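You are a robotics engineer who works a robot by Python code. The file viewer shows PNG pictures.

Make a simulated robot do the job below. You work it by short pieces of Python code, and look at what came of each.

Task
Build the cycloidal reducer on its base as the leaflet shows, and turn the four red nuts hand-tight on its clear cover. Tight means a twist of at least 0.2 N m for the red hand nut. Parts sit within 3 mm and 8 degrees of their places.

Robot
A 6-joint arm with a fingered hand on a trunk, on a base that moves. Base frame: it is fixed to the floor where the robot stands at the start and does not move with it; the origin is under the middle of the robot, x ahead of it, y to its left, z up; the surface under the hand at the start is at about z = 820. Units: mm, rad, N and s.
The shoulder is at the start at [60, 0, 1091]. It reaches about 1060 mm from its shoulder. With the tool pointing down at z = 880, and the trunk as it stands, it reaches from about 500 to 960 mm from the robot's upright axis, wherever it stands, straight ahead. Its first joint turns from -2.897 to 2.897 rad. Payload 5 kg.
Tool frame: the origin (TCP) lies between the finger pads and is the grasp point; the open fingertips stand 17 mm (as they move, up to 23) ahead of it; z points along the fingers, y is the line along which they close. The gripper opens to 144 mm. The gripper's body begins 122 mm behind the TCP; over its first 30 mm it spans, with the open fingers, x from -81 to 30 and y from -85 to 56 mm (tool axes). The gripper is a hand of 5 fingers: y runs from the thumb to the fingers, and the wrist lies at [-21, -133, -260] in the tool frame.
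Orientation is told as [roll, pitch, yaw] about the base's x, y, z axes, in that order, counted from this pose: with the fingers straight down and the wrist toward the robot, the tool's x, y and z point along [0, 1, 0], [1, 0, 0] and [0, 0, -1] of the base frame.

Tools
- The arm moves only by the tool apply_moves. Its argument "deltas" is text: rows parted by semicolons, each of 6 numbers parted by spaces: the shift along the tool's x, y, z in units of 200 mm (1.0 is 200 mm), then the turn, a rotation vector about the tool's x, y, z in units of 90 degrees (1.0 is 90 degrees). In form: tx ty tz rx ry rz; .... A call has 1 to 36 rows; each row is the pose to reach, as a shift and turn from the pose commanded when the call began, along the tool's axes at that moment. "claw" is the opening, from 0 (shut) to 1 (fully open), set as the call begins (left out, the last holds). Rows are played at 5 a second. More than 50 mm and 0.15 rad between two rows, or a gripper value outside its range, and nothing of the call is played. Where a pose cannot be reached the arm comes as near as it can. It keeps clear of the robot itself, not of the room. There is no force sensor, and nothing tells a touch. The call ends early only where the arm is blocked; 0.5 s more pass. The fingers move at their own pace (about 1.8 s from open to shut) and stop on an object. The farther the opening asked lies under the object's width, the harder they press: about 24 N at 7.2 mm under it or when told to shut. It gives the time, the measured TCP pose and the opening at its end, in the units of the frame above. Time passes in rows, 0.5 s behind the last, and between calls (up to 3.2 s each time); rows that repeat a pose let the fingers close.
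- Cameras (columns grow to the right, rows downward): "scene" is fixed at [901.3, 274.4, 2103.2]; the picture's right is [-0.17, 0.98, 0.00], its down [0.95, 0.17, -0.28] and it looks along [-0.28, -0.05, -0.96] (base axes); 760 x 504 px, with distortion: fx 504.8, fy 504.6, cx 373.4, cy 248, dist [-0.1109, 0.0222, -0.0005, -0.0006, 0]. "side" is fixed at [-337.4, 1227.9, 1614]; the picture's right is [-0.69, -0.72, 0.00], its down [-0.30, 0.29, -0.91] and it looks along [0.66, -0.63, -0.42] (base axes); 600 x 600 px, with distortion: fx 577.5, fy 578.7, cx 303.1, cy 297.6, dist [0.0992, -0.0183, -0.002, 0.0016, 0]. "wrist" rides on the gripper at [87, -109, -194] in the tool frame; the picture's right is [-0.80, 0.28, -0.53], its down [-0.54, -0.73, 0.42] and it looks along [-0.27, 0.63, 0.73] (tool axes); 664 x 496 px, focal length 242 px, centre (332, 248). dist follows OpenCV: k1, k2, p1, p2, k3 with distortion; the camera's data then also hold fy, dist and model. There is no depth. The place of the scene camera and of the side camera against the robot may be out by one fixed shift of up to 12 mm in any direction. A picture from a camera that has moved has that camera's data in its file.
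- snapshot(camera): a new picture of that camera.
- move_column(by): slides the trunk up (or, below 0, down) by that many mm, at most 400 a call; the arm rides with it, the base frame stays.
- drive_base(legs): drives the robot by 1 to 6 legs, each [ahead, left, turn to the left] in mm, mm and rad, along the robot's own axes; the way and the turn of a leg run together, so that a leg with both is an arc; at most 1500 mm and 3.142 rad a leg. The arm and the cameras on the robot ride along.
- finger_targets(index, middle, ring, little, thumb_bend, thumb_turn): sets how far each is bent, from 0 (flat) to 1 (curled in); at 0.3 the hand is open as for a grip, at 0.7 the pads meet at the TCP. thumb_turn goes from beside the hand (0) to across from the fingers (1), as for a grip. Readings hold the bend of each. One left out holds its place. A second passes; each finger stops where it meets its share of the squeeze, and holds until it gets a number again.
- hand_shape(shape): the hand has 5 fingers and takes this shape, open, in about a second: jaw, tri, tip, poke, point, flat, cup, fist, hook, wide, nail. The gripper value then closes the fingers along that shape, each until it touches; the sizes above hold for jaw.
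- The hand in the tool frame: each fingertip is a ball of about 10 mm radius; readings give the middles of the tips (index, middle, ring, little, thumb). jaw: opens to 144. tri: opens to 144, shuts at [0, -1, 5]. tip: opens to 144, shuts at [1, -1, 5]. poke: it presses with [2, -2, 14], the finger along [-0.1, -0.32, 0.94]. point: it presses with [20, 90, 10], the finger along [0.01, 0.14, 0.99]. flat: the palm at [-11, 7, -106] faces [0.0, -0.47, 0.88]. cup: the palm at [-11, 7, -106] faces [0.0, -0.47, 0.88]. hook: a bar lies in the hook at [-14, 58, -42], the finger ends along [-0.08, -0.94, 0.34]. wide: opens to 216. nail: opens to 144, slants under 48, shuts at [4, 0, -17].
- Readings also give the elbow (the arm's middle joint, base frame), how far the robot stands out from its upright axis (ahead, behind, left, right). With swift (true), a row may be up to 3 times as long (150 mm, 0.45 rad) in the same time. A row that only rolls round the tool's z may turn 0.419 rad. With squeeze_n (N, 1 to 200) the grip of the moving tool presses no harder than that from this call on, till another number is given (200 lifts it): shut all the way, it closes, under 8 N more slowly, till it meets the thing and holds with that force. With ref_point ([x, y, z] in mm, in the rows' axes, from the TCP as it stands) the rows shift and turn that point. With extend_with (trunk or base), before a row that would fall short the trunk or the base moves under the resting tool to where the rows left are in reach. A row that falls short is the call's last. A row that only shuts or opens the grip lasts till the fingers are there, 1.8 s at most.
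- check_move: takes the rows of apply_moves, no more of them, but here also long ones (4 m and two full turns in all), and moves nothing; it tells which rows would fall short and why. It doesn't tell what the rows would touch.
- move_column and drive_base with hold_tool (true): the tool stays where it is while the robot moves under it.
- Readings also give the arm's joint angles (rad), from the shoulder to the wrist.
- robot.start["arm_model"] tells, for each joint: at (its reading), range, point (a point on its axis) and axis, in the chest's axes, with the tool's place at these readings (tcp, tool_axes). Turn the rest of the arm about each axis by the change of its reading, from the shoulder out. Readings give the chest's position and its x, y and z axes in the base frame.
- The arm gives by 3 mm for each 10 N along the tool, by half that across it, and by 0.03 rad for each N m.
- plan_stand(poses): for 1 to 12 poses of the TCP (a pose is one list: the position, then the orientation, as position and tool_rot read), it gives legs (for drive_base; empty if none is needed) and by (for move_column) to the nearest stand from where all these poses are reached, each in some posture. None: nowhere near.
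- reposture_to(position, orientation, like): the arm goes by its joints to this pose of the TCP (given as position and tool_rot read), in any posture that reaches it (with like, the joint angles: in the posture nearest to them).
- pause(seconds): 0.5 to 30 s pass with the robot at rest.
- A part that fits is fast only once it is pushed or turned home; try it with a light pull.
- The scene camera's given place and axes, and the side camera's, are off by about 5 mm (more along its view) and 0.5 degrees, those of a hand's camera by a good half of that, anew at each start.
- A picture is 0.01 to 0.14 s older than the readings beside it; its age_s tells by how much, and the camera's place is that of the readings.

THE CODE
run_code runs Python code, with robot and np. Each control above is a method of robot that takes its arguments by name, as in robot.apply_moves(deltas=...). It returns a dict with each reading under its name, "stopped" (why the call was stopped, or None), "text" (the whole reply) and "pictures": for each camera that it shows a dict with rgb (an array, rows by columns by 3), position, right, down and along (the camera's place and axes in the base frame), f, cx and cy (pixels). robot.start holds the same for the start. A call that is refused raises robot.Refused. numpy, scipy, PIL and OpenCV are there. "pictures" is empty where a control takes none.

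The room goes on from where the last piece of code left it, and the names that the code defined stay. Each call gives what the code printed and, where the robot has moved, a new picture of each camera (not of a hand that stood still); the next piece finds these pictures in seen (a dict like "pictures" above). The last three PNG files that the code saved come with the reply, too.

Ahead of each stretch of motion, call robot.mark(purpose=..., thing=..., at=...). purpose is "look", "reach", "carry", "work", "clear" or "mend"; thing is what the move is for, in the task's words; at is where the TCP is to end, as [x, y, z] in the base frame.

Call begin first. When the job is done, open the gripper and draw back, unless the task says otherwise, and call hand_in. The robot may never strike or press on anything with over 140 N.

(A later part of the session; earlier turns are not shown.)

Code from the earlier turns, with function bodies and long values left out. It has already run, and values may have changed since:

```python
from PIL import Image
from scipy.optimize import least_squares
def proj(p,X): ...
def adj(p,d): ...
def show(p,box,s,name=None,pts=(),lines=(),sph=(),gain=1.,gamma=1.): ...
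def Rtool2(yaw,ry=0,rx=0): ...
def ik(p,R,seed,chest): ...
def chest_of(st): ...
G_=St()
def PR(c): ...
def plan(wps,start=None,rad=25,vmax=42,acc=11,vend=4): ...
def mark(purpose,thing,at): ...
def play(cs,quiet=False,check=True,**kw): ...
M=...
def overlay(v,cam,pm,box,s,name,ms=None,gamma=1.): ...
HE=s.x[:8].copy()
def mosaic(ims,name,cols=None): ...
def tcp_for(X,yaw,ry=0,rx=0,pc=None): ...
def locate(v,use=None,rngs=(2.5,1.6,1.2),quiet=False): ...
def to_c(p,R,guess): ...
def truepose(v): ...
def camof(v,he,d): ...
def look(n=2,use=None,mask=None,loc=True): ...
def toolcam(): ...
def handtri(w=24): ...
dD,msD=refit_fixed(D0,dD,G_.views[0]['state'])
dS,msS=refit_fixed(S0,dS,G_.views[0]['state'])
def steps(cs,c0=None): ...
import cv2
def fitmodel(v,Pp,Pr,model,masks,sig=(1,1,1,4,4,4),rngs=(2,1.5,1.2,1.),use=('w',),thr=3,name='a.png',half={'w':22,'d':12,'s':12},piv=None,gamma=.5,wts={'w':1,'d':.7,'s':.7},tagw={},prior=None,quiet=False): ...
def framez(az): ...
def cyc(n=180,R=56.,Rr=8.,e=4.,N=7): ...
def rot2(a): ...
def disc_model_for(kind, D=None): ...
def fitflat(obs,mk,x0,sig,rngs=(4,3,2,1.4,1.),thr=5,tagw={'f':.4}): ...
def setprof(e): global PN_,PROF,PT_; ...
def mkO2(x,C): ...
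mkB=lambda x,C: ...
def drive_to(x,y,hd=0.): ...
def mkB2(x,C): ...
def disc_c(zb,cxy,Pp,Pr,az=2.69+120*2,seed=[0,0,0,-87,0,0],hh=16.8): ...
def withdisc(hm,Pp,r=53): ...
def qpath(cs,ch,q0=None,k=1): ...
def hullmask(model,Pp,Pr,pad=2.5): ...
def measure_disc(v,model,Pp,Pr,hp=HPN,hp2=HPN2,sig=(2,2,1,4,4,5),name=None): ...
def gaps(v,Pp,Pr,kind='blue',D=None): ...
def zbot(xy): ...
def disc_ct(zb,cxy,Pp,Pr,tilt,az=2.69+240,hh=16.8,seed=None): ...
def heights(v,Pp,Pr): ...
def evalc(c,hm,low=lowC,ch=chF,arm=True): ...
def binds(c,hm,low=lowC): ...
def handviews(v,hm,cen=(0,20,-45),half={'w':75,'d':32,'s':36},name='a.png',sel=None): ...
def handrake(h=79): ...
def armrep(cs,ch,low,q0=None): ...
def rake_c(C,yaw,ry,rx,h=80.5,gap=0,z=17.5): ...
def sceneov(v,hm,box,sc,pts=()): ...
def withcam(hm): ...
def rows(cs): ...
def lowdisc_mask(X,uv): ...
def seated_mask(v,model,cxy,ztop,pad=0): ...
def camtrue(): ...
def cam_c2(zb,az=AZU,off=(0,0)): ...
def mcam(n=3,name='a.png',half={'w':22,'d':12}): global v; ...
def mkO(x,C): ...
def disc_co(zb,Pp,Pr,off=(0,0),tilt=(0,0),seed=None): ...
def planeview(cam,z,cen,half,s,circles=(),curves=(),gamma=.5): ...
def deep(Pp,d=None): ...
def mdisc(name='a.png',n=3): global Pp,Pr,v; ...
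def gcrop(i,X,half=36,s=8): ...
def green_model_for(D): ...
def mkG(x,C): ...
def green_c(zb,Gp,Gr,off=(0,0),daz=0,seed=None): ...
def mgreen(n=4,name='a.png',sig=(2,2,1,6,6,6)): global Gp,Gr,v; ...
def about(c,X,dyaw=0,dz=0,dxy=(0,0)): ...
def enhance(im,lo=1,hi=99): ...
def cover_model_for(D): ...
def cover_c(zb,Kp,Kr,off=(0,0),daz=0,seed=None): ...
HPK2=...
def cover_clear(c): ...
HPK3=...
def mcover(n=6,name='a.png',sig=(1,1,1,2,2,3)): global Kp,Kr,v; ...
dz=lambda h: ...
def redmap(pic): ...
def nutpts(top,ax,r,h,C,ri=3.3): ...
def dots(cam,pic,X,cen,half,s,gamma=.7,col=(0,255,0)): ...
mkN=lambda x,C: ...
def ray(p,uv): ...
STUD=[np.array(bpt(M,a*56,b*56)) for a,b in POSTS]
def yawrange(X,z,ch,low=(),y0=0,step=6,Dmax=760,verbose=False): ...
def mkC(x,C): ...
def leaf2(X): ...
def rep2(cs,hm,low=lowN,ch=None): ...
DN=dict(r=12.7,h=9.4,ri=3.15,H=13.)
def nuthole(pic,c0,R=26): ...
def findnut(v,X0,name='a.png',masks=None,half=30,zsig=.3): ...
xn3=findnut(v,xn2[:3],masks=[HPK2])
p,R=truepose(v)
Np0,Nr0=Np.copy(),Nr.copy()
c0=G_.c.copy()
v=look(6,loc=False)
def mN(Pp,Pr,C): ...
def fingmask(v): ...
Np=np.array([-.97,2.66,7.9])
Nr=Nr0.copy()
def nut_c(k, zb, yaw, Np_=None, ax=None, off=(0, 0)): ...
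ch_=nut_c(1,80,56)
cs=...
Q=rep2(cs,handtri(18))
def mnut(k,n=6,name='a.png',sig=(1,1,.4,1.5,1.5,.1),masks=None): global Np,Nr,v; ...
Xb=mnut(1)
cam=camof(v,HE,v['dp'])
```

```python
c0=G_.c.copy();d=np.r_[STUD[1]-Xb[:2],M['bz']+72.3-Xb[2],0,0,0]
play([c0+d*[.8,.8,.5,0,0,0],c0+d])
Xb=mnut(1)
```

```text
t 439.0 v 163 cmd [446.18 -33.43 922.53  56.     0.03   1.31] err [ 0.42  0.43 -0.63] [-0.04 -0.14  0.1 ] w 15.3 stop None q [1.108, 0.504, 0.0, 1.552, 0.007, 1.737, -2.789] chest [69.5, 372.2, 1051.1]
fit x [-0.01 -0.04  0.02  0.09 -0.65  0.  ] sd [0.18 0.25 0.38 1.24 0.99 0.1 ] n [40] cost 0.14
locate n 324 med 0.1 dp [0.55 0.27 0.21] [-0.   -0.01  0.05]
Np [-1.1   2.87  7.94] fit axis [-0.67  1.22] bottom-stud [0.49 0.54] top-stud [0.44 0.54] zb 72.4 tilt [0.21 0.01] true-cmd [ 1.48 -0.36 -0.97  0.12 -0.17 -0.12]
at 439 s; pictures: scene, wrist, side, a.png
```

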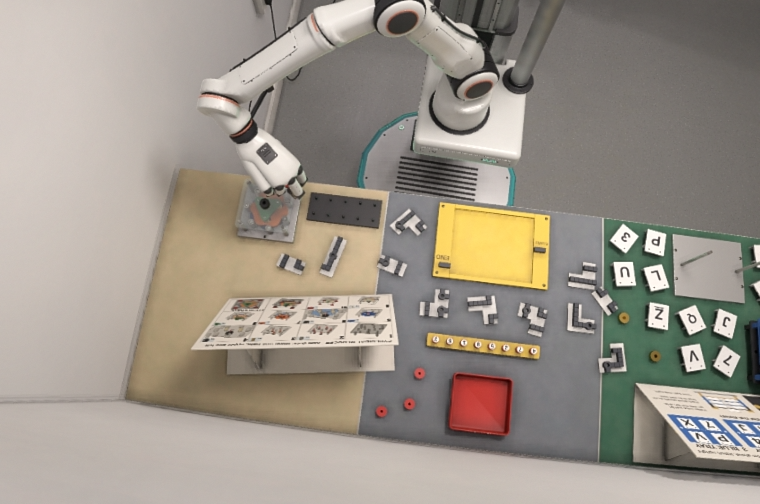

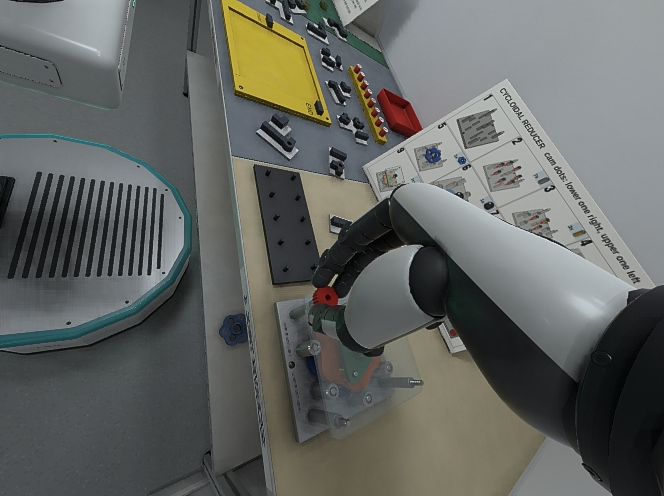

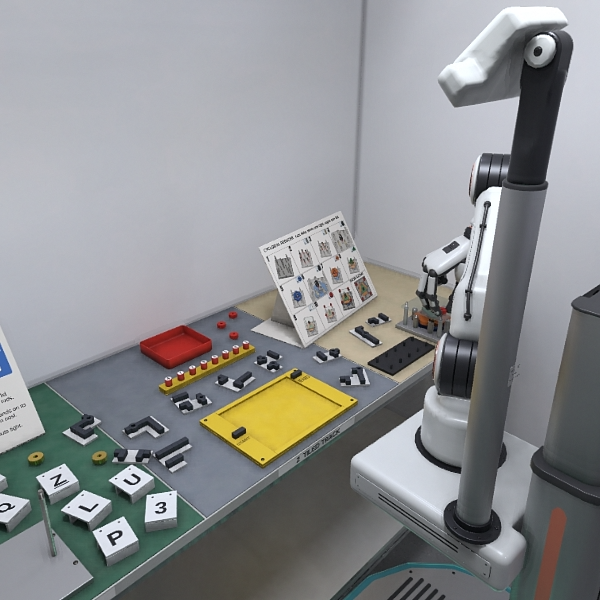

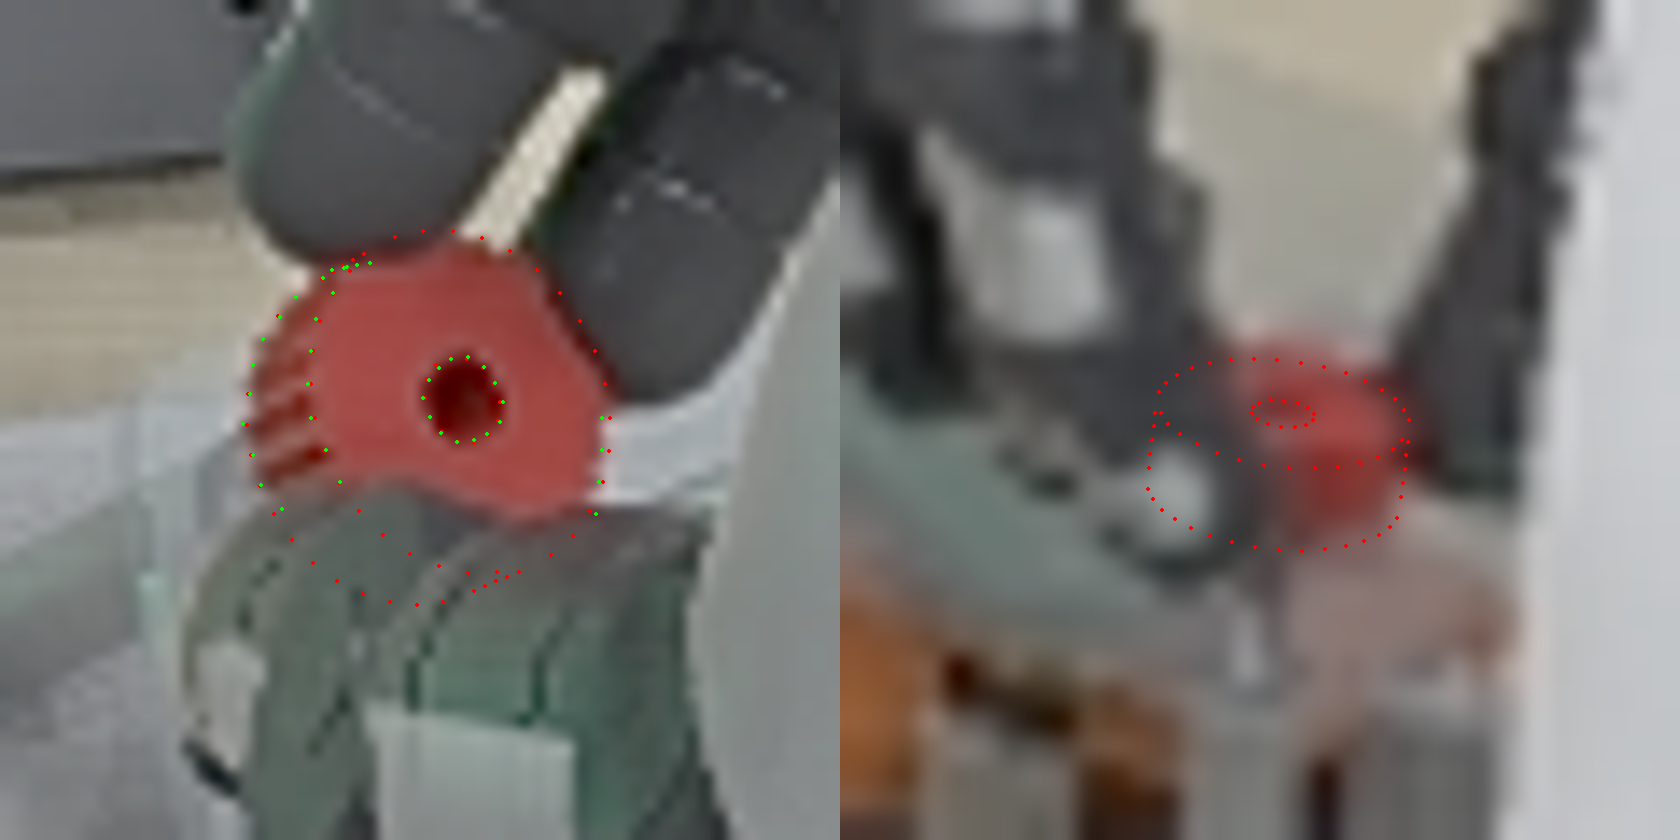

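```python
c0=G_.c.copy();d=np.r_[(STUD[1]-Xb[:2])*.9,0,0,0,0]
play([c0+d+dz(-1.3),c0+d+dz(-2.9),c0+d+dz(-4.5)])
Xb=mnut(1)
```

```text
t 439.8 v 164 cmd [445.75 -33.92 918.03  56.     0.03   1.31] err [0.05 0.62 0.27] [-0.1  -0.24  0.1 ] w 15.3 stop None q [1.108, 0.508, 0.0, 1.555, 0.01, 1.726, -2.789] chest [69.6, 372.2, 1051.1]
fit x [-0.48  0.12  0.02  0.58  0.31 -0.  ] sd [0.18 0.25 0.38 1.24 0.99 0.1 ] n [41] cost 0.13
locate n 321 med 0.1 dp [ 0.63  0.51 -0.39] [0.04 0.01 0.03]
Np [-1.58  2.98  7.96] fit axis [0.28 0.73] bottom-stud [0.47 0.06] top-stud [0.42 0.07] zb 68.3 tilt [ 0.19 -0.05] true-cmd [ 1.44 -0.17 -0.56  0.12 -0.18 -0.06]
at 440 s; pictures: scene, wrist, side, a.png
```

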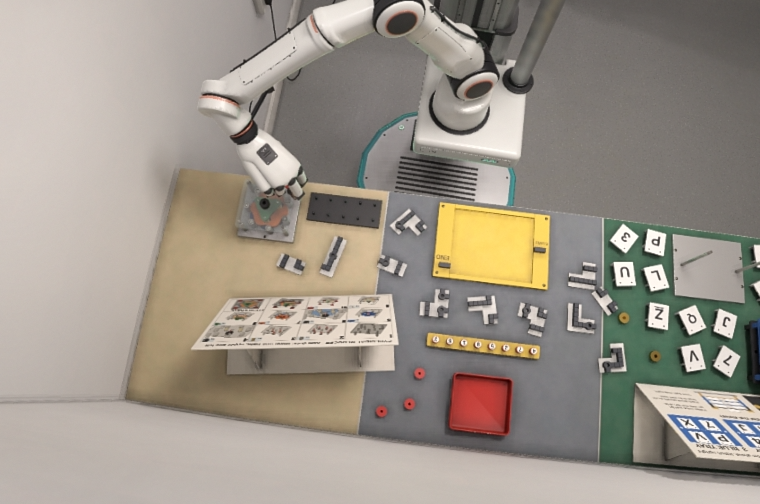

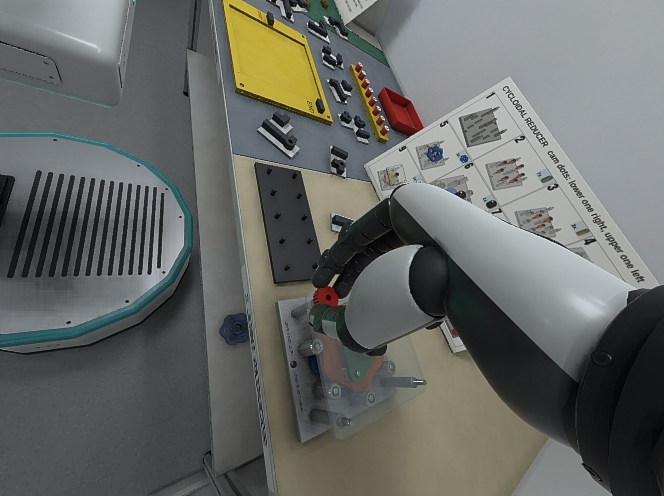

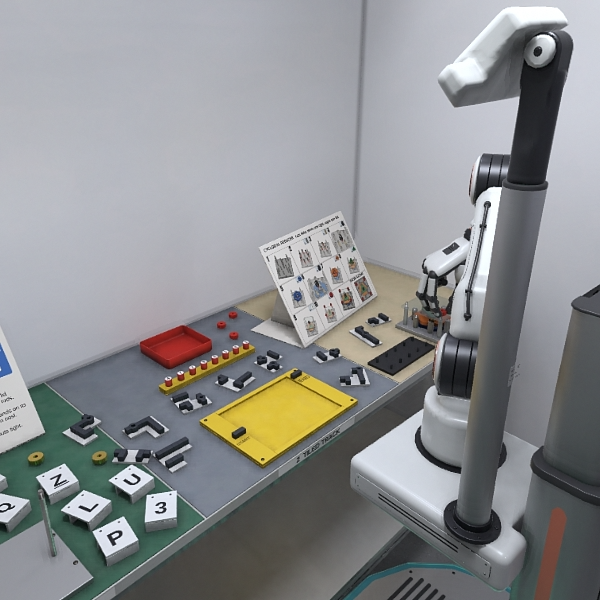

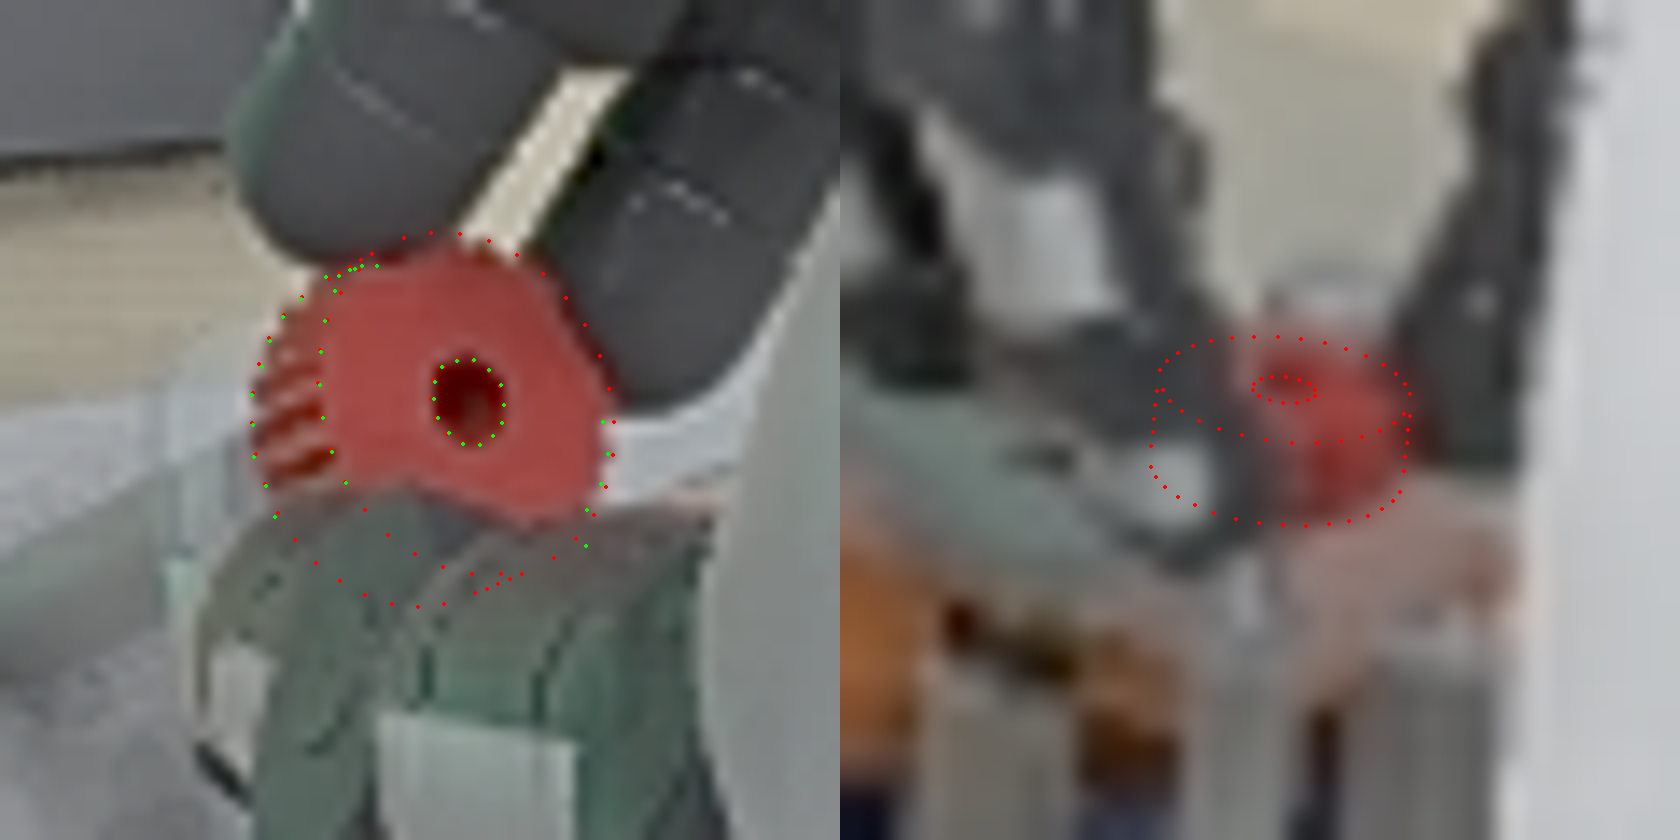

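```python
c0=G_.c.copy()
play([c0+dz(-1.2),c0+dz(-2.5)])
Xb=mnut(1);print(G_.st['fingertips'])
```

```text
t 440.4 v 165 cmd [445.75 -33.92 915.53  56.     0.03   1.31] err [-0.75  0.82 -1.23] [-0.04 -0.14  0.1 ] w 15.3 stop None q [1.108, 0.511, 0.0, 1.559, 0.014, 1.721, -2.791] chest [69.6, 372.2, 1051.1]
fit x [-0.1   0.01  0.04  0.62  0.4  -0.  ] sd [0.18 0.25 0.38 1.21 0.98 0.1 ] n [42] cost 0.14
locate n 315 med 0.09 dp [ 1.37 -0.27 -0.16] [-0.02 -0.    0.  ]
Np [-1.69  3.    8.  ] fit axis [0.37 0.69] bottom-stud [ 0.47 -0.1 ] top-stud [ 0.43 -0.1 ] zb 65.3 tilt [0.19 0.02] true-cmd [ 1.35 -0.31 -1.02  0.14 -0.15 -0.12]
[[13.6, 17.3, 5.3], [-13.1, 20.5, 5.8], [-35.8, -5.6, -93.2], [-52.1, -7.7, -99.4], [0.4, -19.5, 3.9]]
at 440 s; pictures: scene, wrist, side, a.png
```

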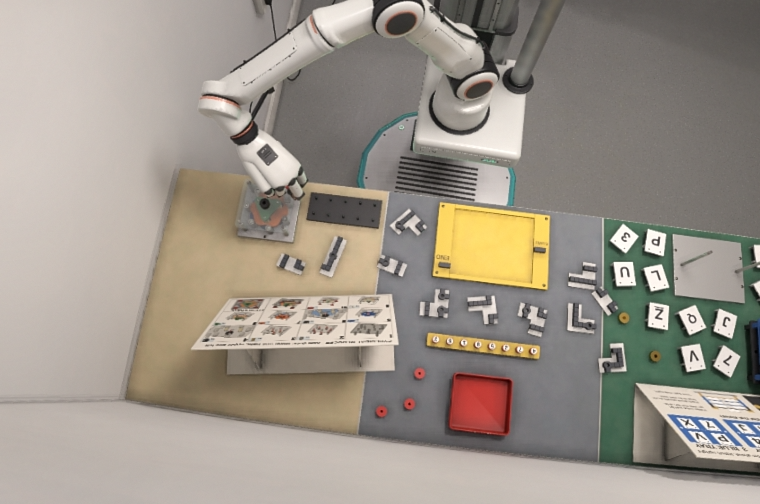

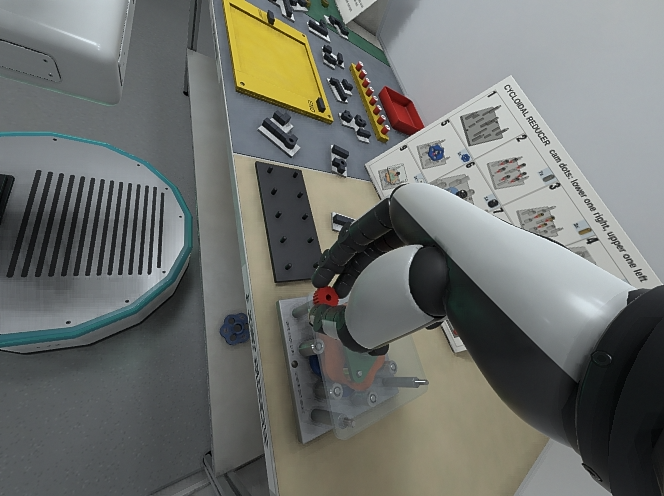

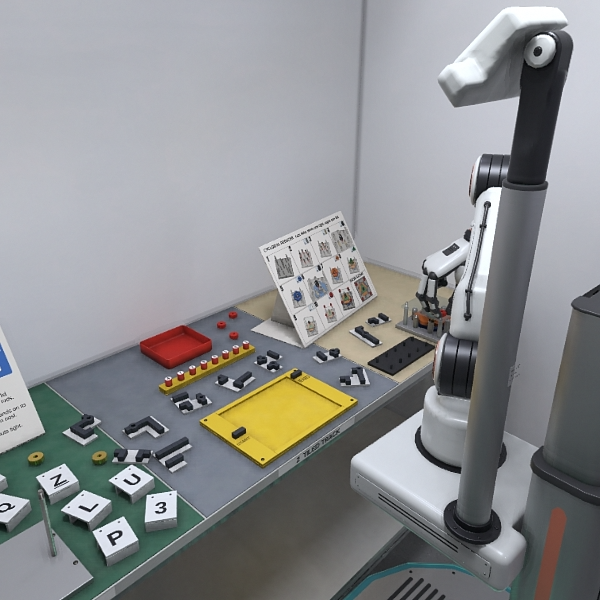

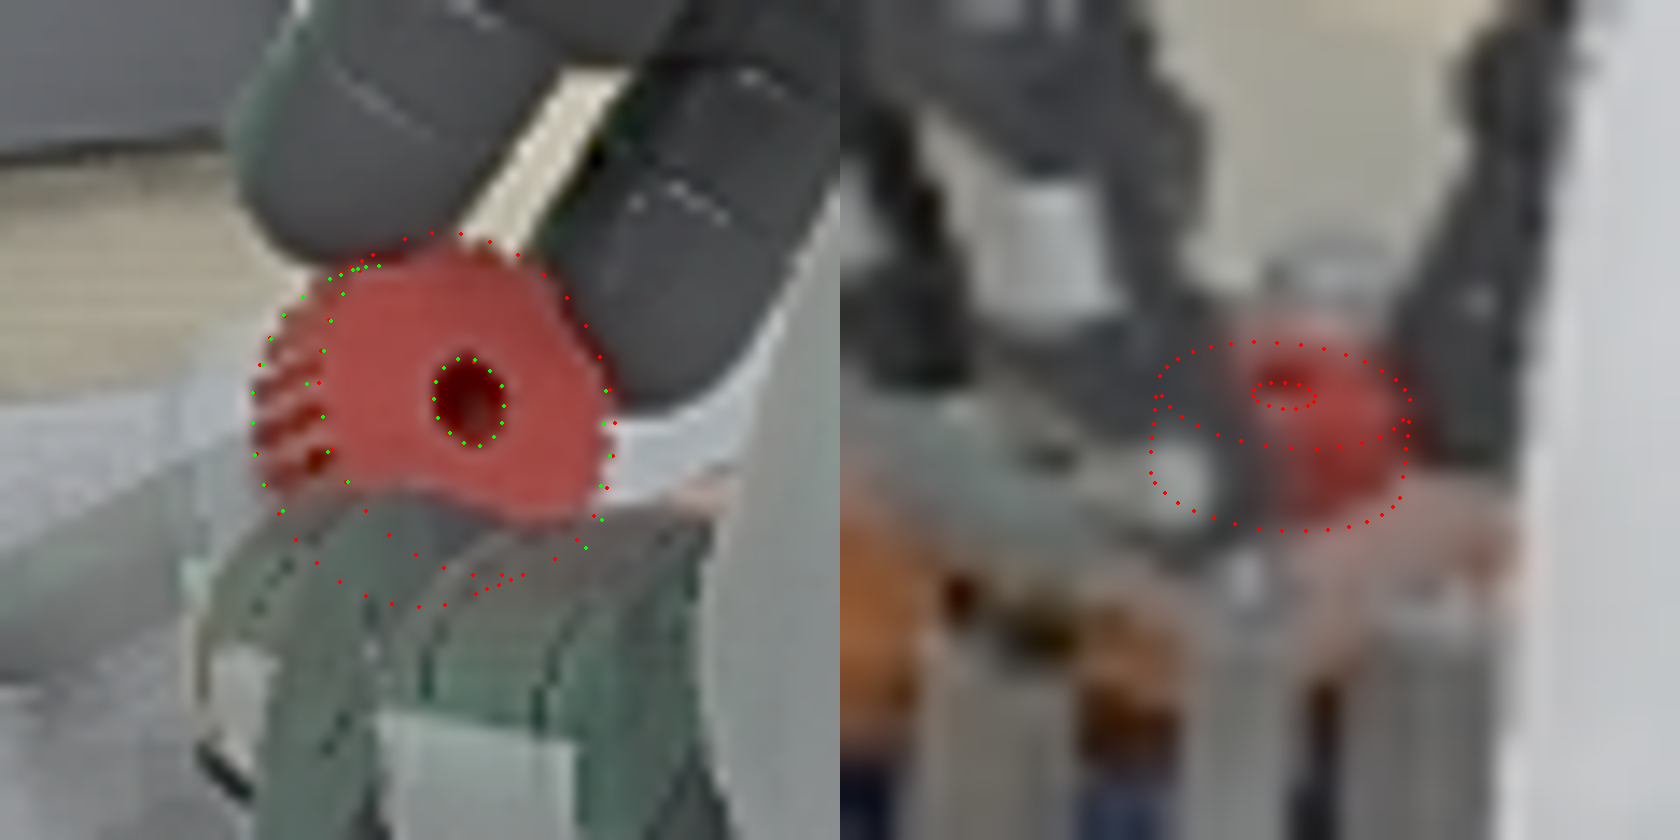

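```python
c0=G_.c.copy()
play([c0+dz(-1.5),c0+dz(-3)])
Xb=mnut(1);print(G_.st['fingertips'])
```

```text
t 440.9 v 166 cmd [445.75 -33.92 912.53  56.     0.03   1.31] err [ 0.15  0.02 -0.03] [-0.1  -0.24  0.1 ] w 15.3 stop None q [1.108, 0.515, 0.0, 1.56, 0.017, 1.716, -2.791] chest [69.5, 372.3, 1051.2]
fit x [ 0.05 -0.06  0.02  0.13 -0.18  0.  ] sd [0.18 0.25 0.38 1.24 0.97 0.1 ] n [41] cost 0.14
locate n 313 med 0.1 dp [ 1.    0.14 -0.09] [0.03 0.03 0.  ]
Np [-1.64  2.93  8.02] fit axis [-0.21  1.18] bottom-stud [0.69 0.04] top-stud [0.64 0.04] zb 63.3 tilt [0.22 0.  ] true-cmd [ 1.64 -0.13  0.06  0.12 -0.18 -0.13]
[[13.6, 17.3, 5.3], [-12.7, 19.2, 5.5], [-35.8, -5.6, -93.2], [-52.1, -7.7, -99.4], [0.4, -19.5, 3.9]]
at 441 s; pictures: scene, wrist, side, a.png
```

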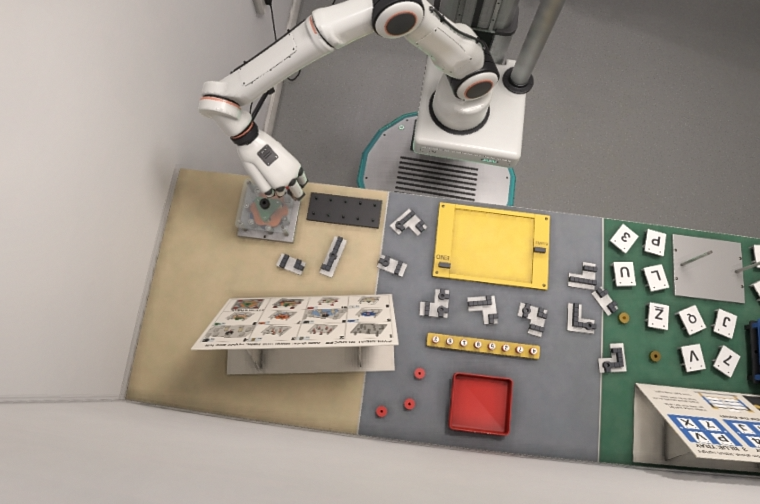

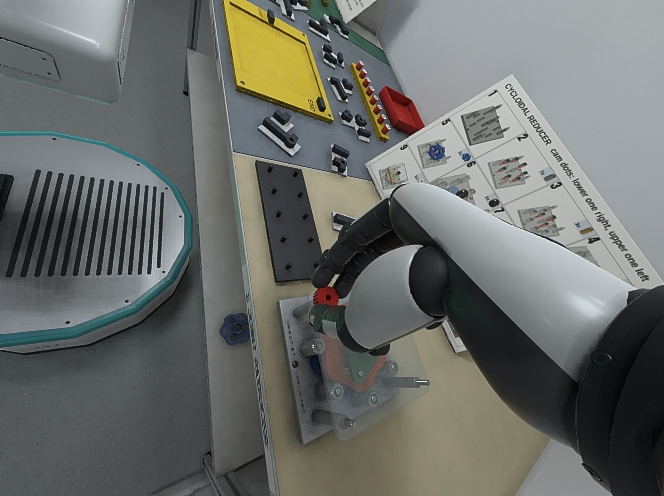

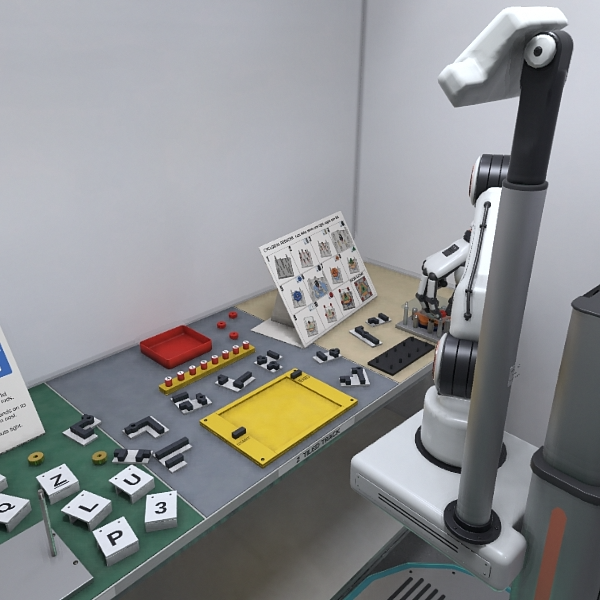

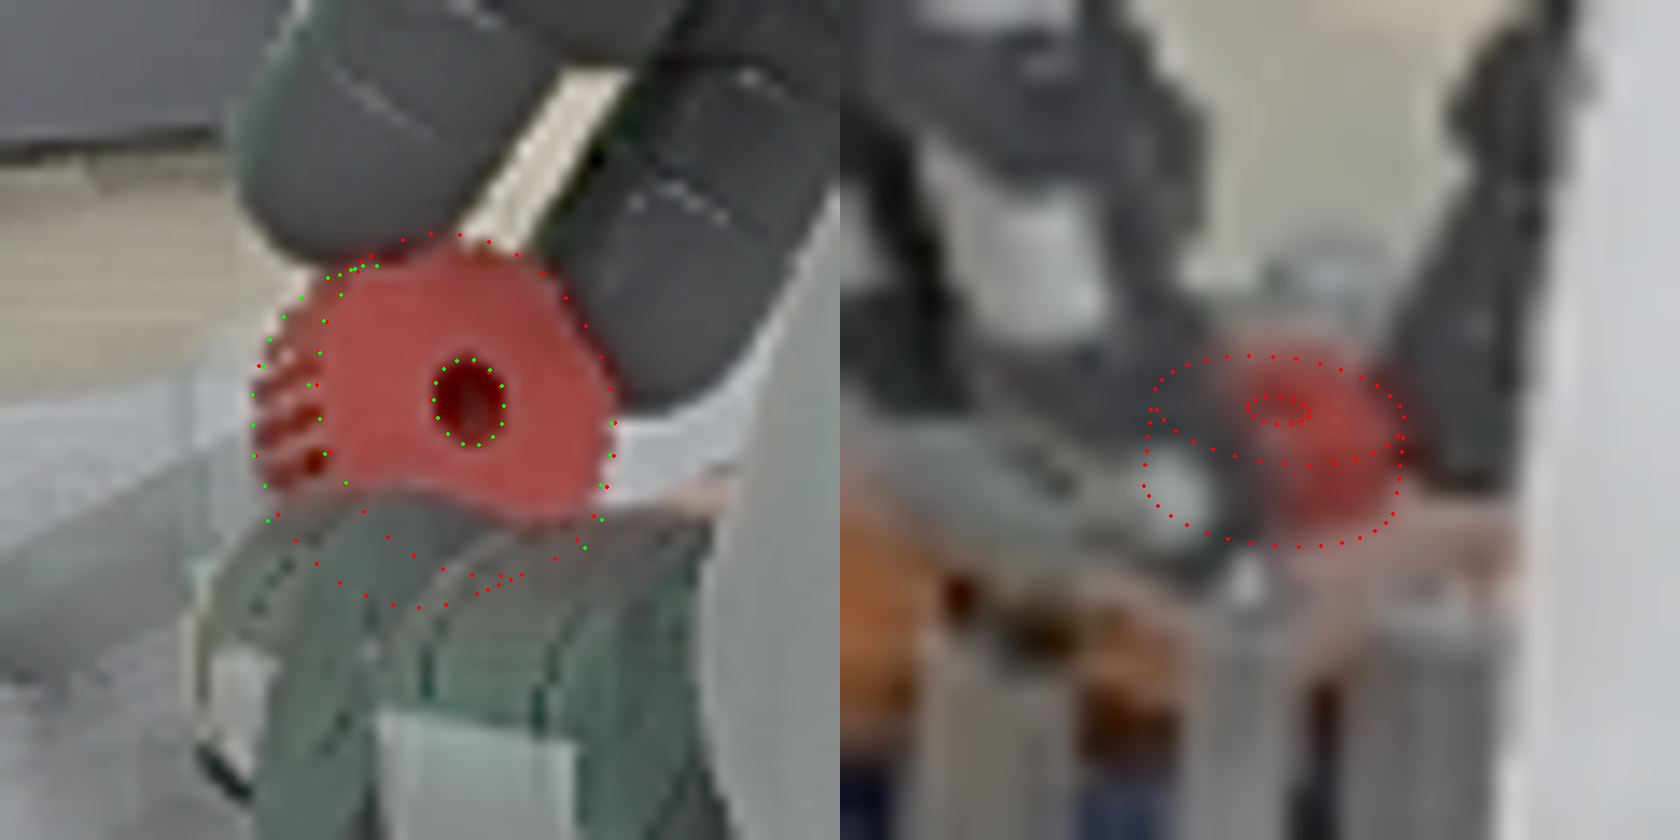

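```python
def turnpath(axis,z0,y0,y1,pitch,tilt,npc,ch=None,dqmax=.15,dymax=8.,dzin=0.,q0=None):
    # hand poses that keep the nut centre npc (tool) on the vertical axis
    ch=ch or chest_of(G_.st);ys=np.linspace(y0,y1,max(int(abs(y1-y0)/2),4)+1)
    pose=lambda y,f=1:tcp_for(np.r_[axis,z0+pitch*(y-y0)/360+dzin*f],y,*tilt,pc=npc)
    q=np.array(G_.st['joint angles'] if q0 is None else q0,float);Q=[]
    for y in ys: q,e=ik(*PR(pose(y)),q,ch);assert e<1e-4;Q.append(q)
    Q=np.array(Q);h=abs(ys[1]-ys[0]);rate=np.abs(np.diff(Q,axis=0)).max(1)/h
    vv_=np.minimum(dymax,dqmax/rate);vv_=np.r_[vv_[0],np.minimum(vv_[1:],vv_[:-1]),vv_[-1]];vv_[0]=vv_[-1]=1.2
    for i in range(1,len(ys)): vv_[i]=min(vv_[i],np.sqrt(vv_[i-1]**2+2*1.6*h))
    for i in range(len(ys)-2,-1,-1): vv_[i]=min(vv_[i],np.sqrt(vv_[i+1]**2+2*1.6*h))
    t=np.r_[0,np.cumsum(h/(.5*(vv_[1:]+vv_[:-1])))];n=int(np.ceil(t[-1]));yy=np.interp(np.linspace(0,t[-1],n+1)[1:],t,ys)
    print('rows',n,'q min',Q.min(0).round(2),'max',Q.max(0).round(2))
    return [pose(y,min(1,(i+1)/2)) for i,y in enumerate(yy)]
def axis_now(npc): p,R=PR(G_.c);return p+R@npc
NPC=np.array([-1.25,2.9,8.]);A0=axis_now(NPC);print(A0,A0[:2]-STUD[1])
def knurl(v,Np_=None,name=None,s=6):
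    # side of the nut unrolled in the tool frame
    Np_=Np if Np_ is None else Np_;a=np.radians(np.arange(-120,30,1/s));z=np.linspace(-1,10.5,60)
    X=np.stack(np.broadcast_arrays(Np_[0]+12.5*np.cos(a)[None],Np_[1]+12.5*np.sin(a)[None],Np_[2]+z[:,None]),-1).reshape(-1,3)
    uv=proj(toolcam(),X).reshape(len(z),len(a),2).astype(np.float32);im=cv2.remap(v['w']['rgb'].astype(np.float32),uv[...,0],uv[...,1],cv2.INTER_CUBIC)
    return Image.fromarray((255*(np.clip(im,0,255)/255)**.6).astype(np.uint8))
KN=[knurl(v)]
mark('work','red nut',G_.c)
cs=turnpath(A0[:2],A0[2],56,-24,1.,G_.c[4:],NPC,dzin=-1.)
play(cs,claw=0,squeeze_n=24)
Xb=mnut(1);print(G_.st['fingertips']);KN.append(knurl(v));mosaic(KN,'b.png',1)
```

```text
[448.3  -32.36 904.46] [-1.36  0.36]
rows 14 q min [ 1.09  0.09  0.    1.56  0.02  0.61 -2.79] max [ 1.16  0.51  0.    2.15  0.65  1.71 -1.46]
t 444.0 v 167 cmd [446.33 -30.12 911.3  -24.     0.03   1.31] err [ 0.37  0.42 -0.1 ] [ 0.   -0.49 -0.07] w 14.9 stop None q [1.1, 0.096, 0.0, 2.15, 0.663, 0.618, -1.482] chest [69.3, 372.7, 1051.1]
fit x [-0.03  1.82 -0.1   0.68 -0.76  0.  ] sd [0.19 0.26 0.38 1.31 1.07 0.1 ] n [39] cost 0.23
locate n 276 med 0.09 dp [ 0.05 -0.16  0.4 ] [-0.01 -0.01  0.09]
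Np [-1.67  4.76  7.92] fit axis [-0.79  0.63] bottom-stud [ 0.61 -1.08] top-stud [ 0.51 -1.1 ] zb 62.3 tilt [0.46 0.07] true-cmd [ 0.28 -0.33  0.19  0.03  0.25 -0.39]
[[12.7, 15.5, 4.7], [-13.8, 18.3, 4.9], [-35.8, -5.6, -93.2], [-52.1, -7.7, -99.4], [0.2, -17.2, 3.8]]
at 444 s; pictures: scene, wrist, side, a.png, b.png
```

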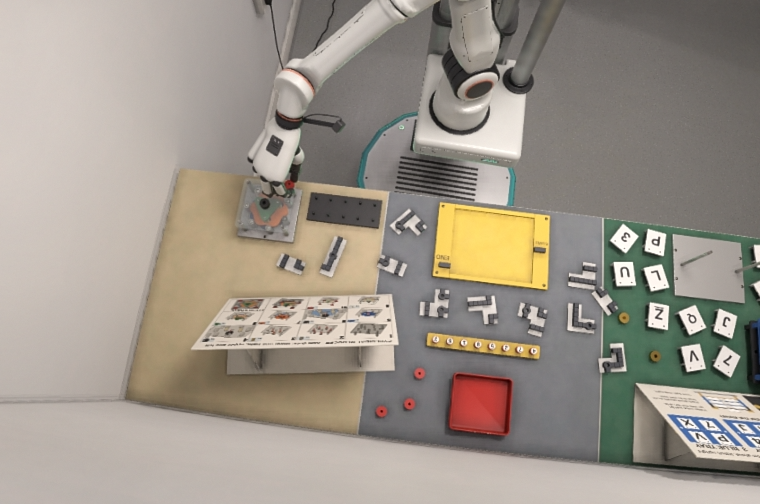

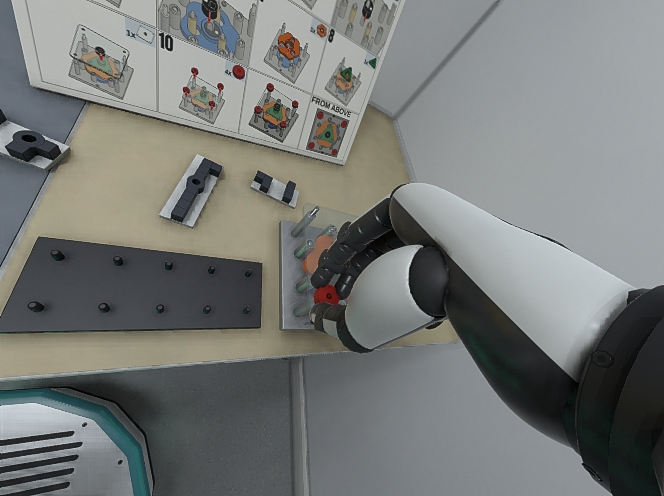

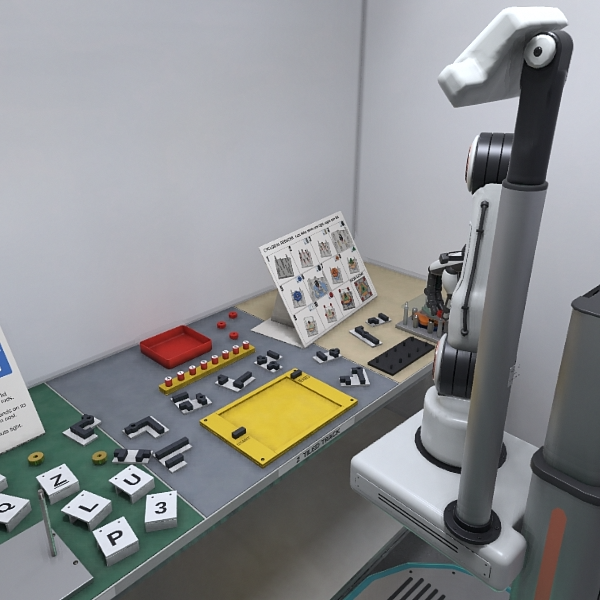

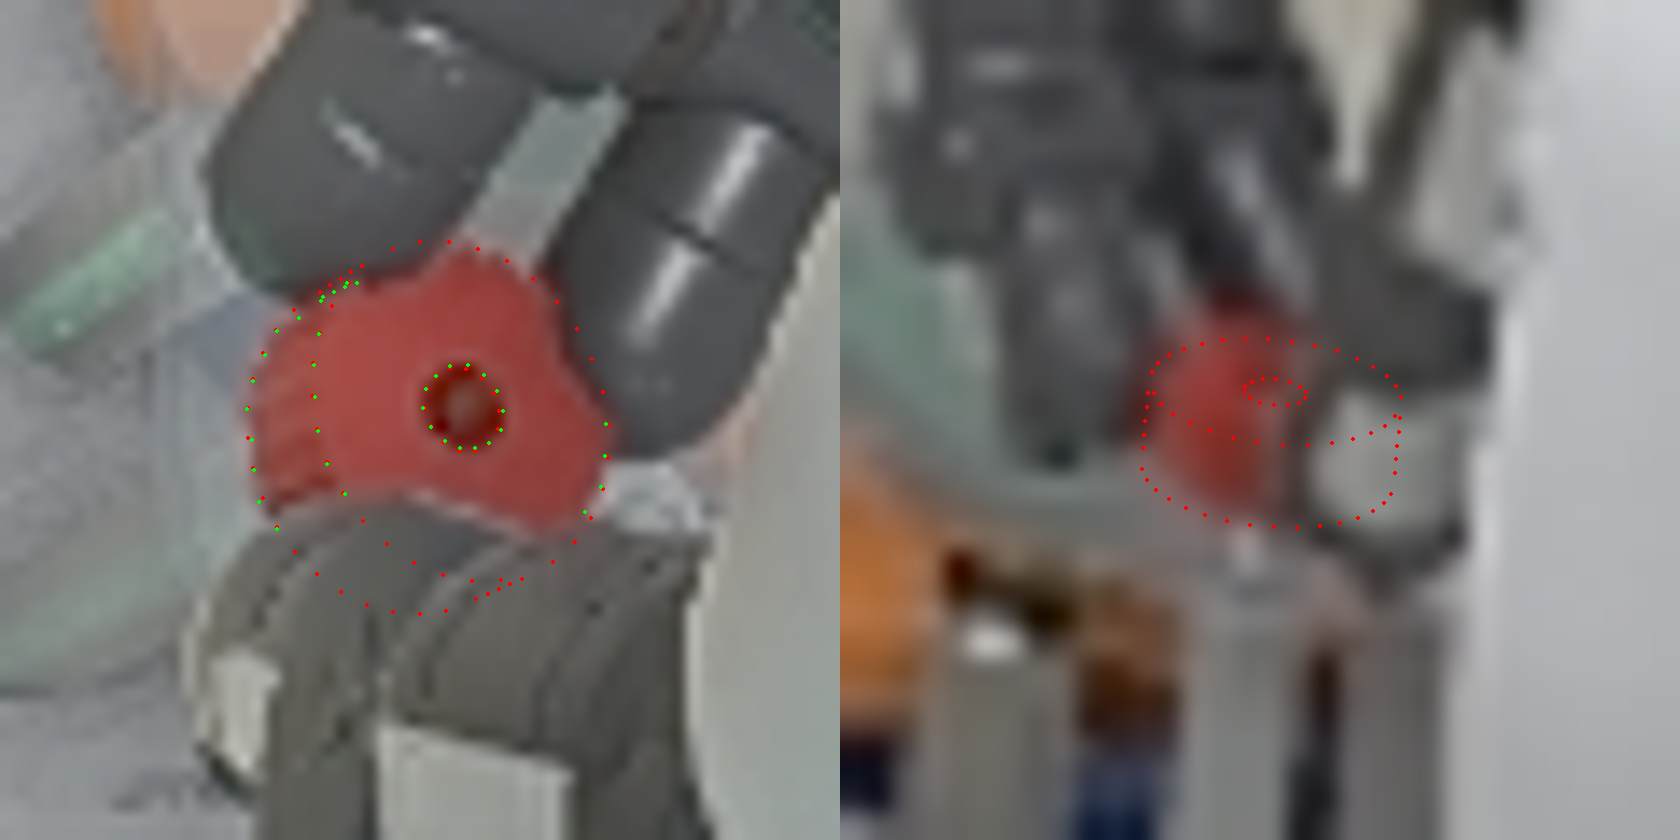

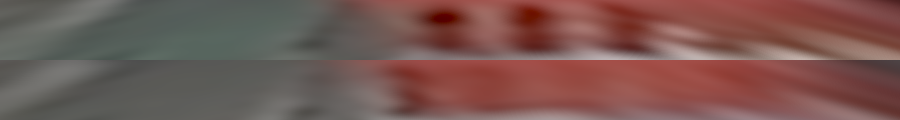

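```python
def nutz(v,k,z0=None,masks=None,name=None,quiet=False):
    cam=camof(v,HE,v['dp']);p,R=truepose(v)
    if z0 is None: z0=M['bz']+76
    uv=nuthole(v['w'],proj(cam,np.r_[STUD[k],z0]),18);d=ray(cam,uv)[0];t=((STUD[k]-cam['position'][:2])@d[:2])/(d[:2]@d[:2]);X=cam['position']+t*d
    mk=lambda x,C:nutpts(np.array(x[:3]),[0,0,-1],DN['r'],DN['h'],C,DN['ri'])
    x=fitflat([(cam,v['w'],[HPK2] if masks is None else masks,1)],mk,X,(.7,.7,1.2),rngs=(1.5,1.2,1),thr=2,tagw={'f':.3,'i':1.5})
    d=x-cam['position'];d/=np.linalg.norm(d);t=((STUD[k]-cam['position'][:2])@d[:2])/(d[:2]@d[:2]);X=cam['position']+t*d
    if name: dots(cam,v['w'],mk(X,cam['position'])[0],X,30,14).save(name)
    if not quiet: print('v',v['i'],'yaw %.0f'%v['c'][3],'nut top %.2f'%(X[2]-M['bz']),'miss',X[:2]-STUD[k],'in tool',R.T@(X-p),'true-cmd',to_c(p,R,v['c'])-v['c'])
    return X,R.T@(X-p)
for i in (164,165,166,167): nutz(G_.views[i],1,M['bz']+78+(3 if i==164 else 0))
def side(v,k,name,half=22,s=18,cam='d'):
    c=adj(v[cam],dD if cam=='d' else dS);c0=proj(c,np.r_[STUD[k],M['bz']+66]).round().astype(int);return show(v[cam],(c0[0]-half,c0[1]-half,c0[0]+half,c0[1]+half),s,name,gamma=.7)
for i in range(164,168): print(G_.views[i]['st']['bend'],G_.views[i]['st']['fingertips'][4])
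```

```text
fit [449.96 -32.32 913.91] med 0.34 [39]
v 164 yaw 56 nut top 86.32 miss [-0.09  0.29] in tool [-0.81  2.34  7.03] true-cmd [ 1.48 -0.36 -0.97  0.12 -0.17 -0.12]
fit [449.86 -32.76 909.89] med 0.37 [41]
v 165 yaw 56 nut top 81.97 miss [ 0.03 -0.09] in tool [-1.34  2.62  7.28] true-cmd [ 1.44 -0.17 -0.56  0.12 -0.18 -0.06]
fit [449.85 -32.87 906.91] med 0.35 [39]
v 166 yaw 56 nut top 78.93 miss [ 0.06 -0.19] in tool [-1.43  2.71  7.35] true-cmd [ 1.35 -0.31 -1.02  0.14 -0.15 -0.12]
fit [449.81 -32.86 905.44] med 0.3 [40]
v 167 yaw 56 nut top 77.41 miss [ 0.05 -0.16] in tool [-1.26  2.41  6.96] true-cmd [ 1.64 -0.13  0.06  0.12 -0.18 -0.13]
[0.66, 0.65, 1.0, 1.0, 0.66, 1.0] [0.9, -18.2, 4.0]
[0.66, 0.65, 1.0, 1.0, 0.66, 1.0] [0.4, -19.5, 3.9]
[0.66, 0.65, 1.0, 1.0, 0.66, 1.0] [0.4, -19.5, 3.9]
[0.67, 0.65, 1.0, 1.0, 0.66, 1.0] [0.4, -19.5, 3.9]
at 444 s; pictures: none, as the robot has not moved
```

```python
X,NPt=nutz(v,1)
NPC=np.array([NPt[0],NPt[1],NPt[2]]);A1=axis_now(NPC);print(NPC,A1,A1[:2]-STUD[1])
ax=(STUD[1]-[.5,0]+A1[:2])/2
cs=turnpath(ax,A1[2],-24,-130,1.,G_.c[4:],NPC,dzin=0,dqmax=.13)
play(cs)
v=look(6,loc=False);v['mask']=[HPK3];locate(v);X,NPt=nutz(v,1,name='a.png');print(G_.st['fingertips']);side(v,1,'b.png');KN.append(knurl(v,NPt));mosaic(KN,'c.png',1)
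```

```text
fit [449.93 -33.19 904.69] med 0.52 [39]
v 168 yaw -24 nut top 77.29 miss [0.02 0.01] in tool [-0.85  3.83  5.98] true-cmd [ 0.28 -0.33  0.19  0.03  0.25 -0.39]
[-0.85  3.83  5.98] [449.35 -32.39 905.24] [-0.31  0.33]
rows 30 q min [ 0.65  0.01  0.    1.93 -1.08  0.3  -1.46] max [1.09 0.26 0.   2.25 0.65 1.3  1.64]
t 450.2 v 168 cmd [ 452.28  -30.27  911.01 -130.      0.03    1.31] err [-0.48  0.07 -1.11] [-0.21 -0.09  0.16] w 14.0 stop None q [0.648, 0.262, 0.0, 1.934, -1.077, 1.297, 1.646] chest [69.5, 372.6, 1051.1]
locate n 331 med 0.12 dp [ 0.02 -0.25  0.5 ] [ 0.   -0.    0.03]
fit [449.54 -32.82 904.5 ] med 0.56 [37]
v 169 yaw -130 nut top 76.54 miss [ 0.01 -0.07] in tool [-0.51  3.86  6.45] true-cmd [ 0.17  0.02  0.22  0.1   0.15 -0.12]
[[12.7, 15.5, 4.7], [-13.2, 18.6, 5.5], [-35.8, -5.6, -93.2], [-52.1, -7.7, -99.4], [0.2, -17.2, 3.8]]
at 450 s; pictures: scene, wrist, side, a.png, b.png, c.png
```

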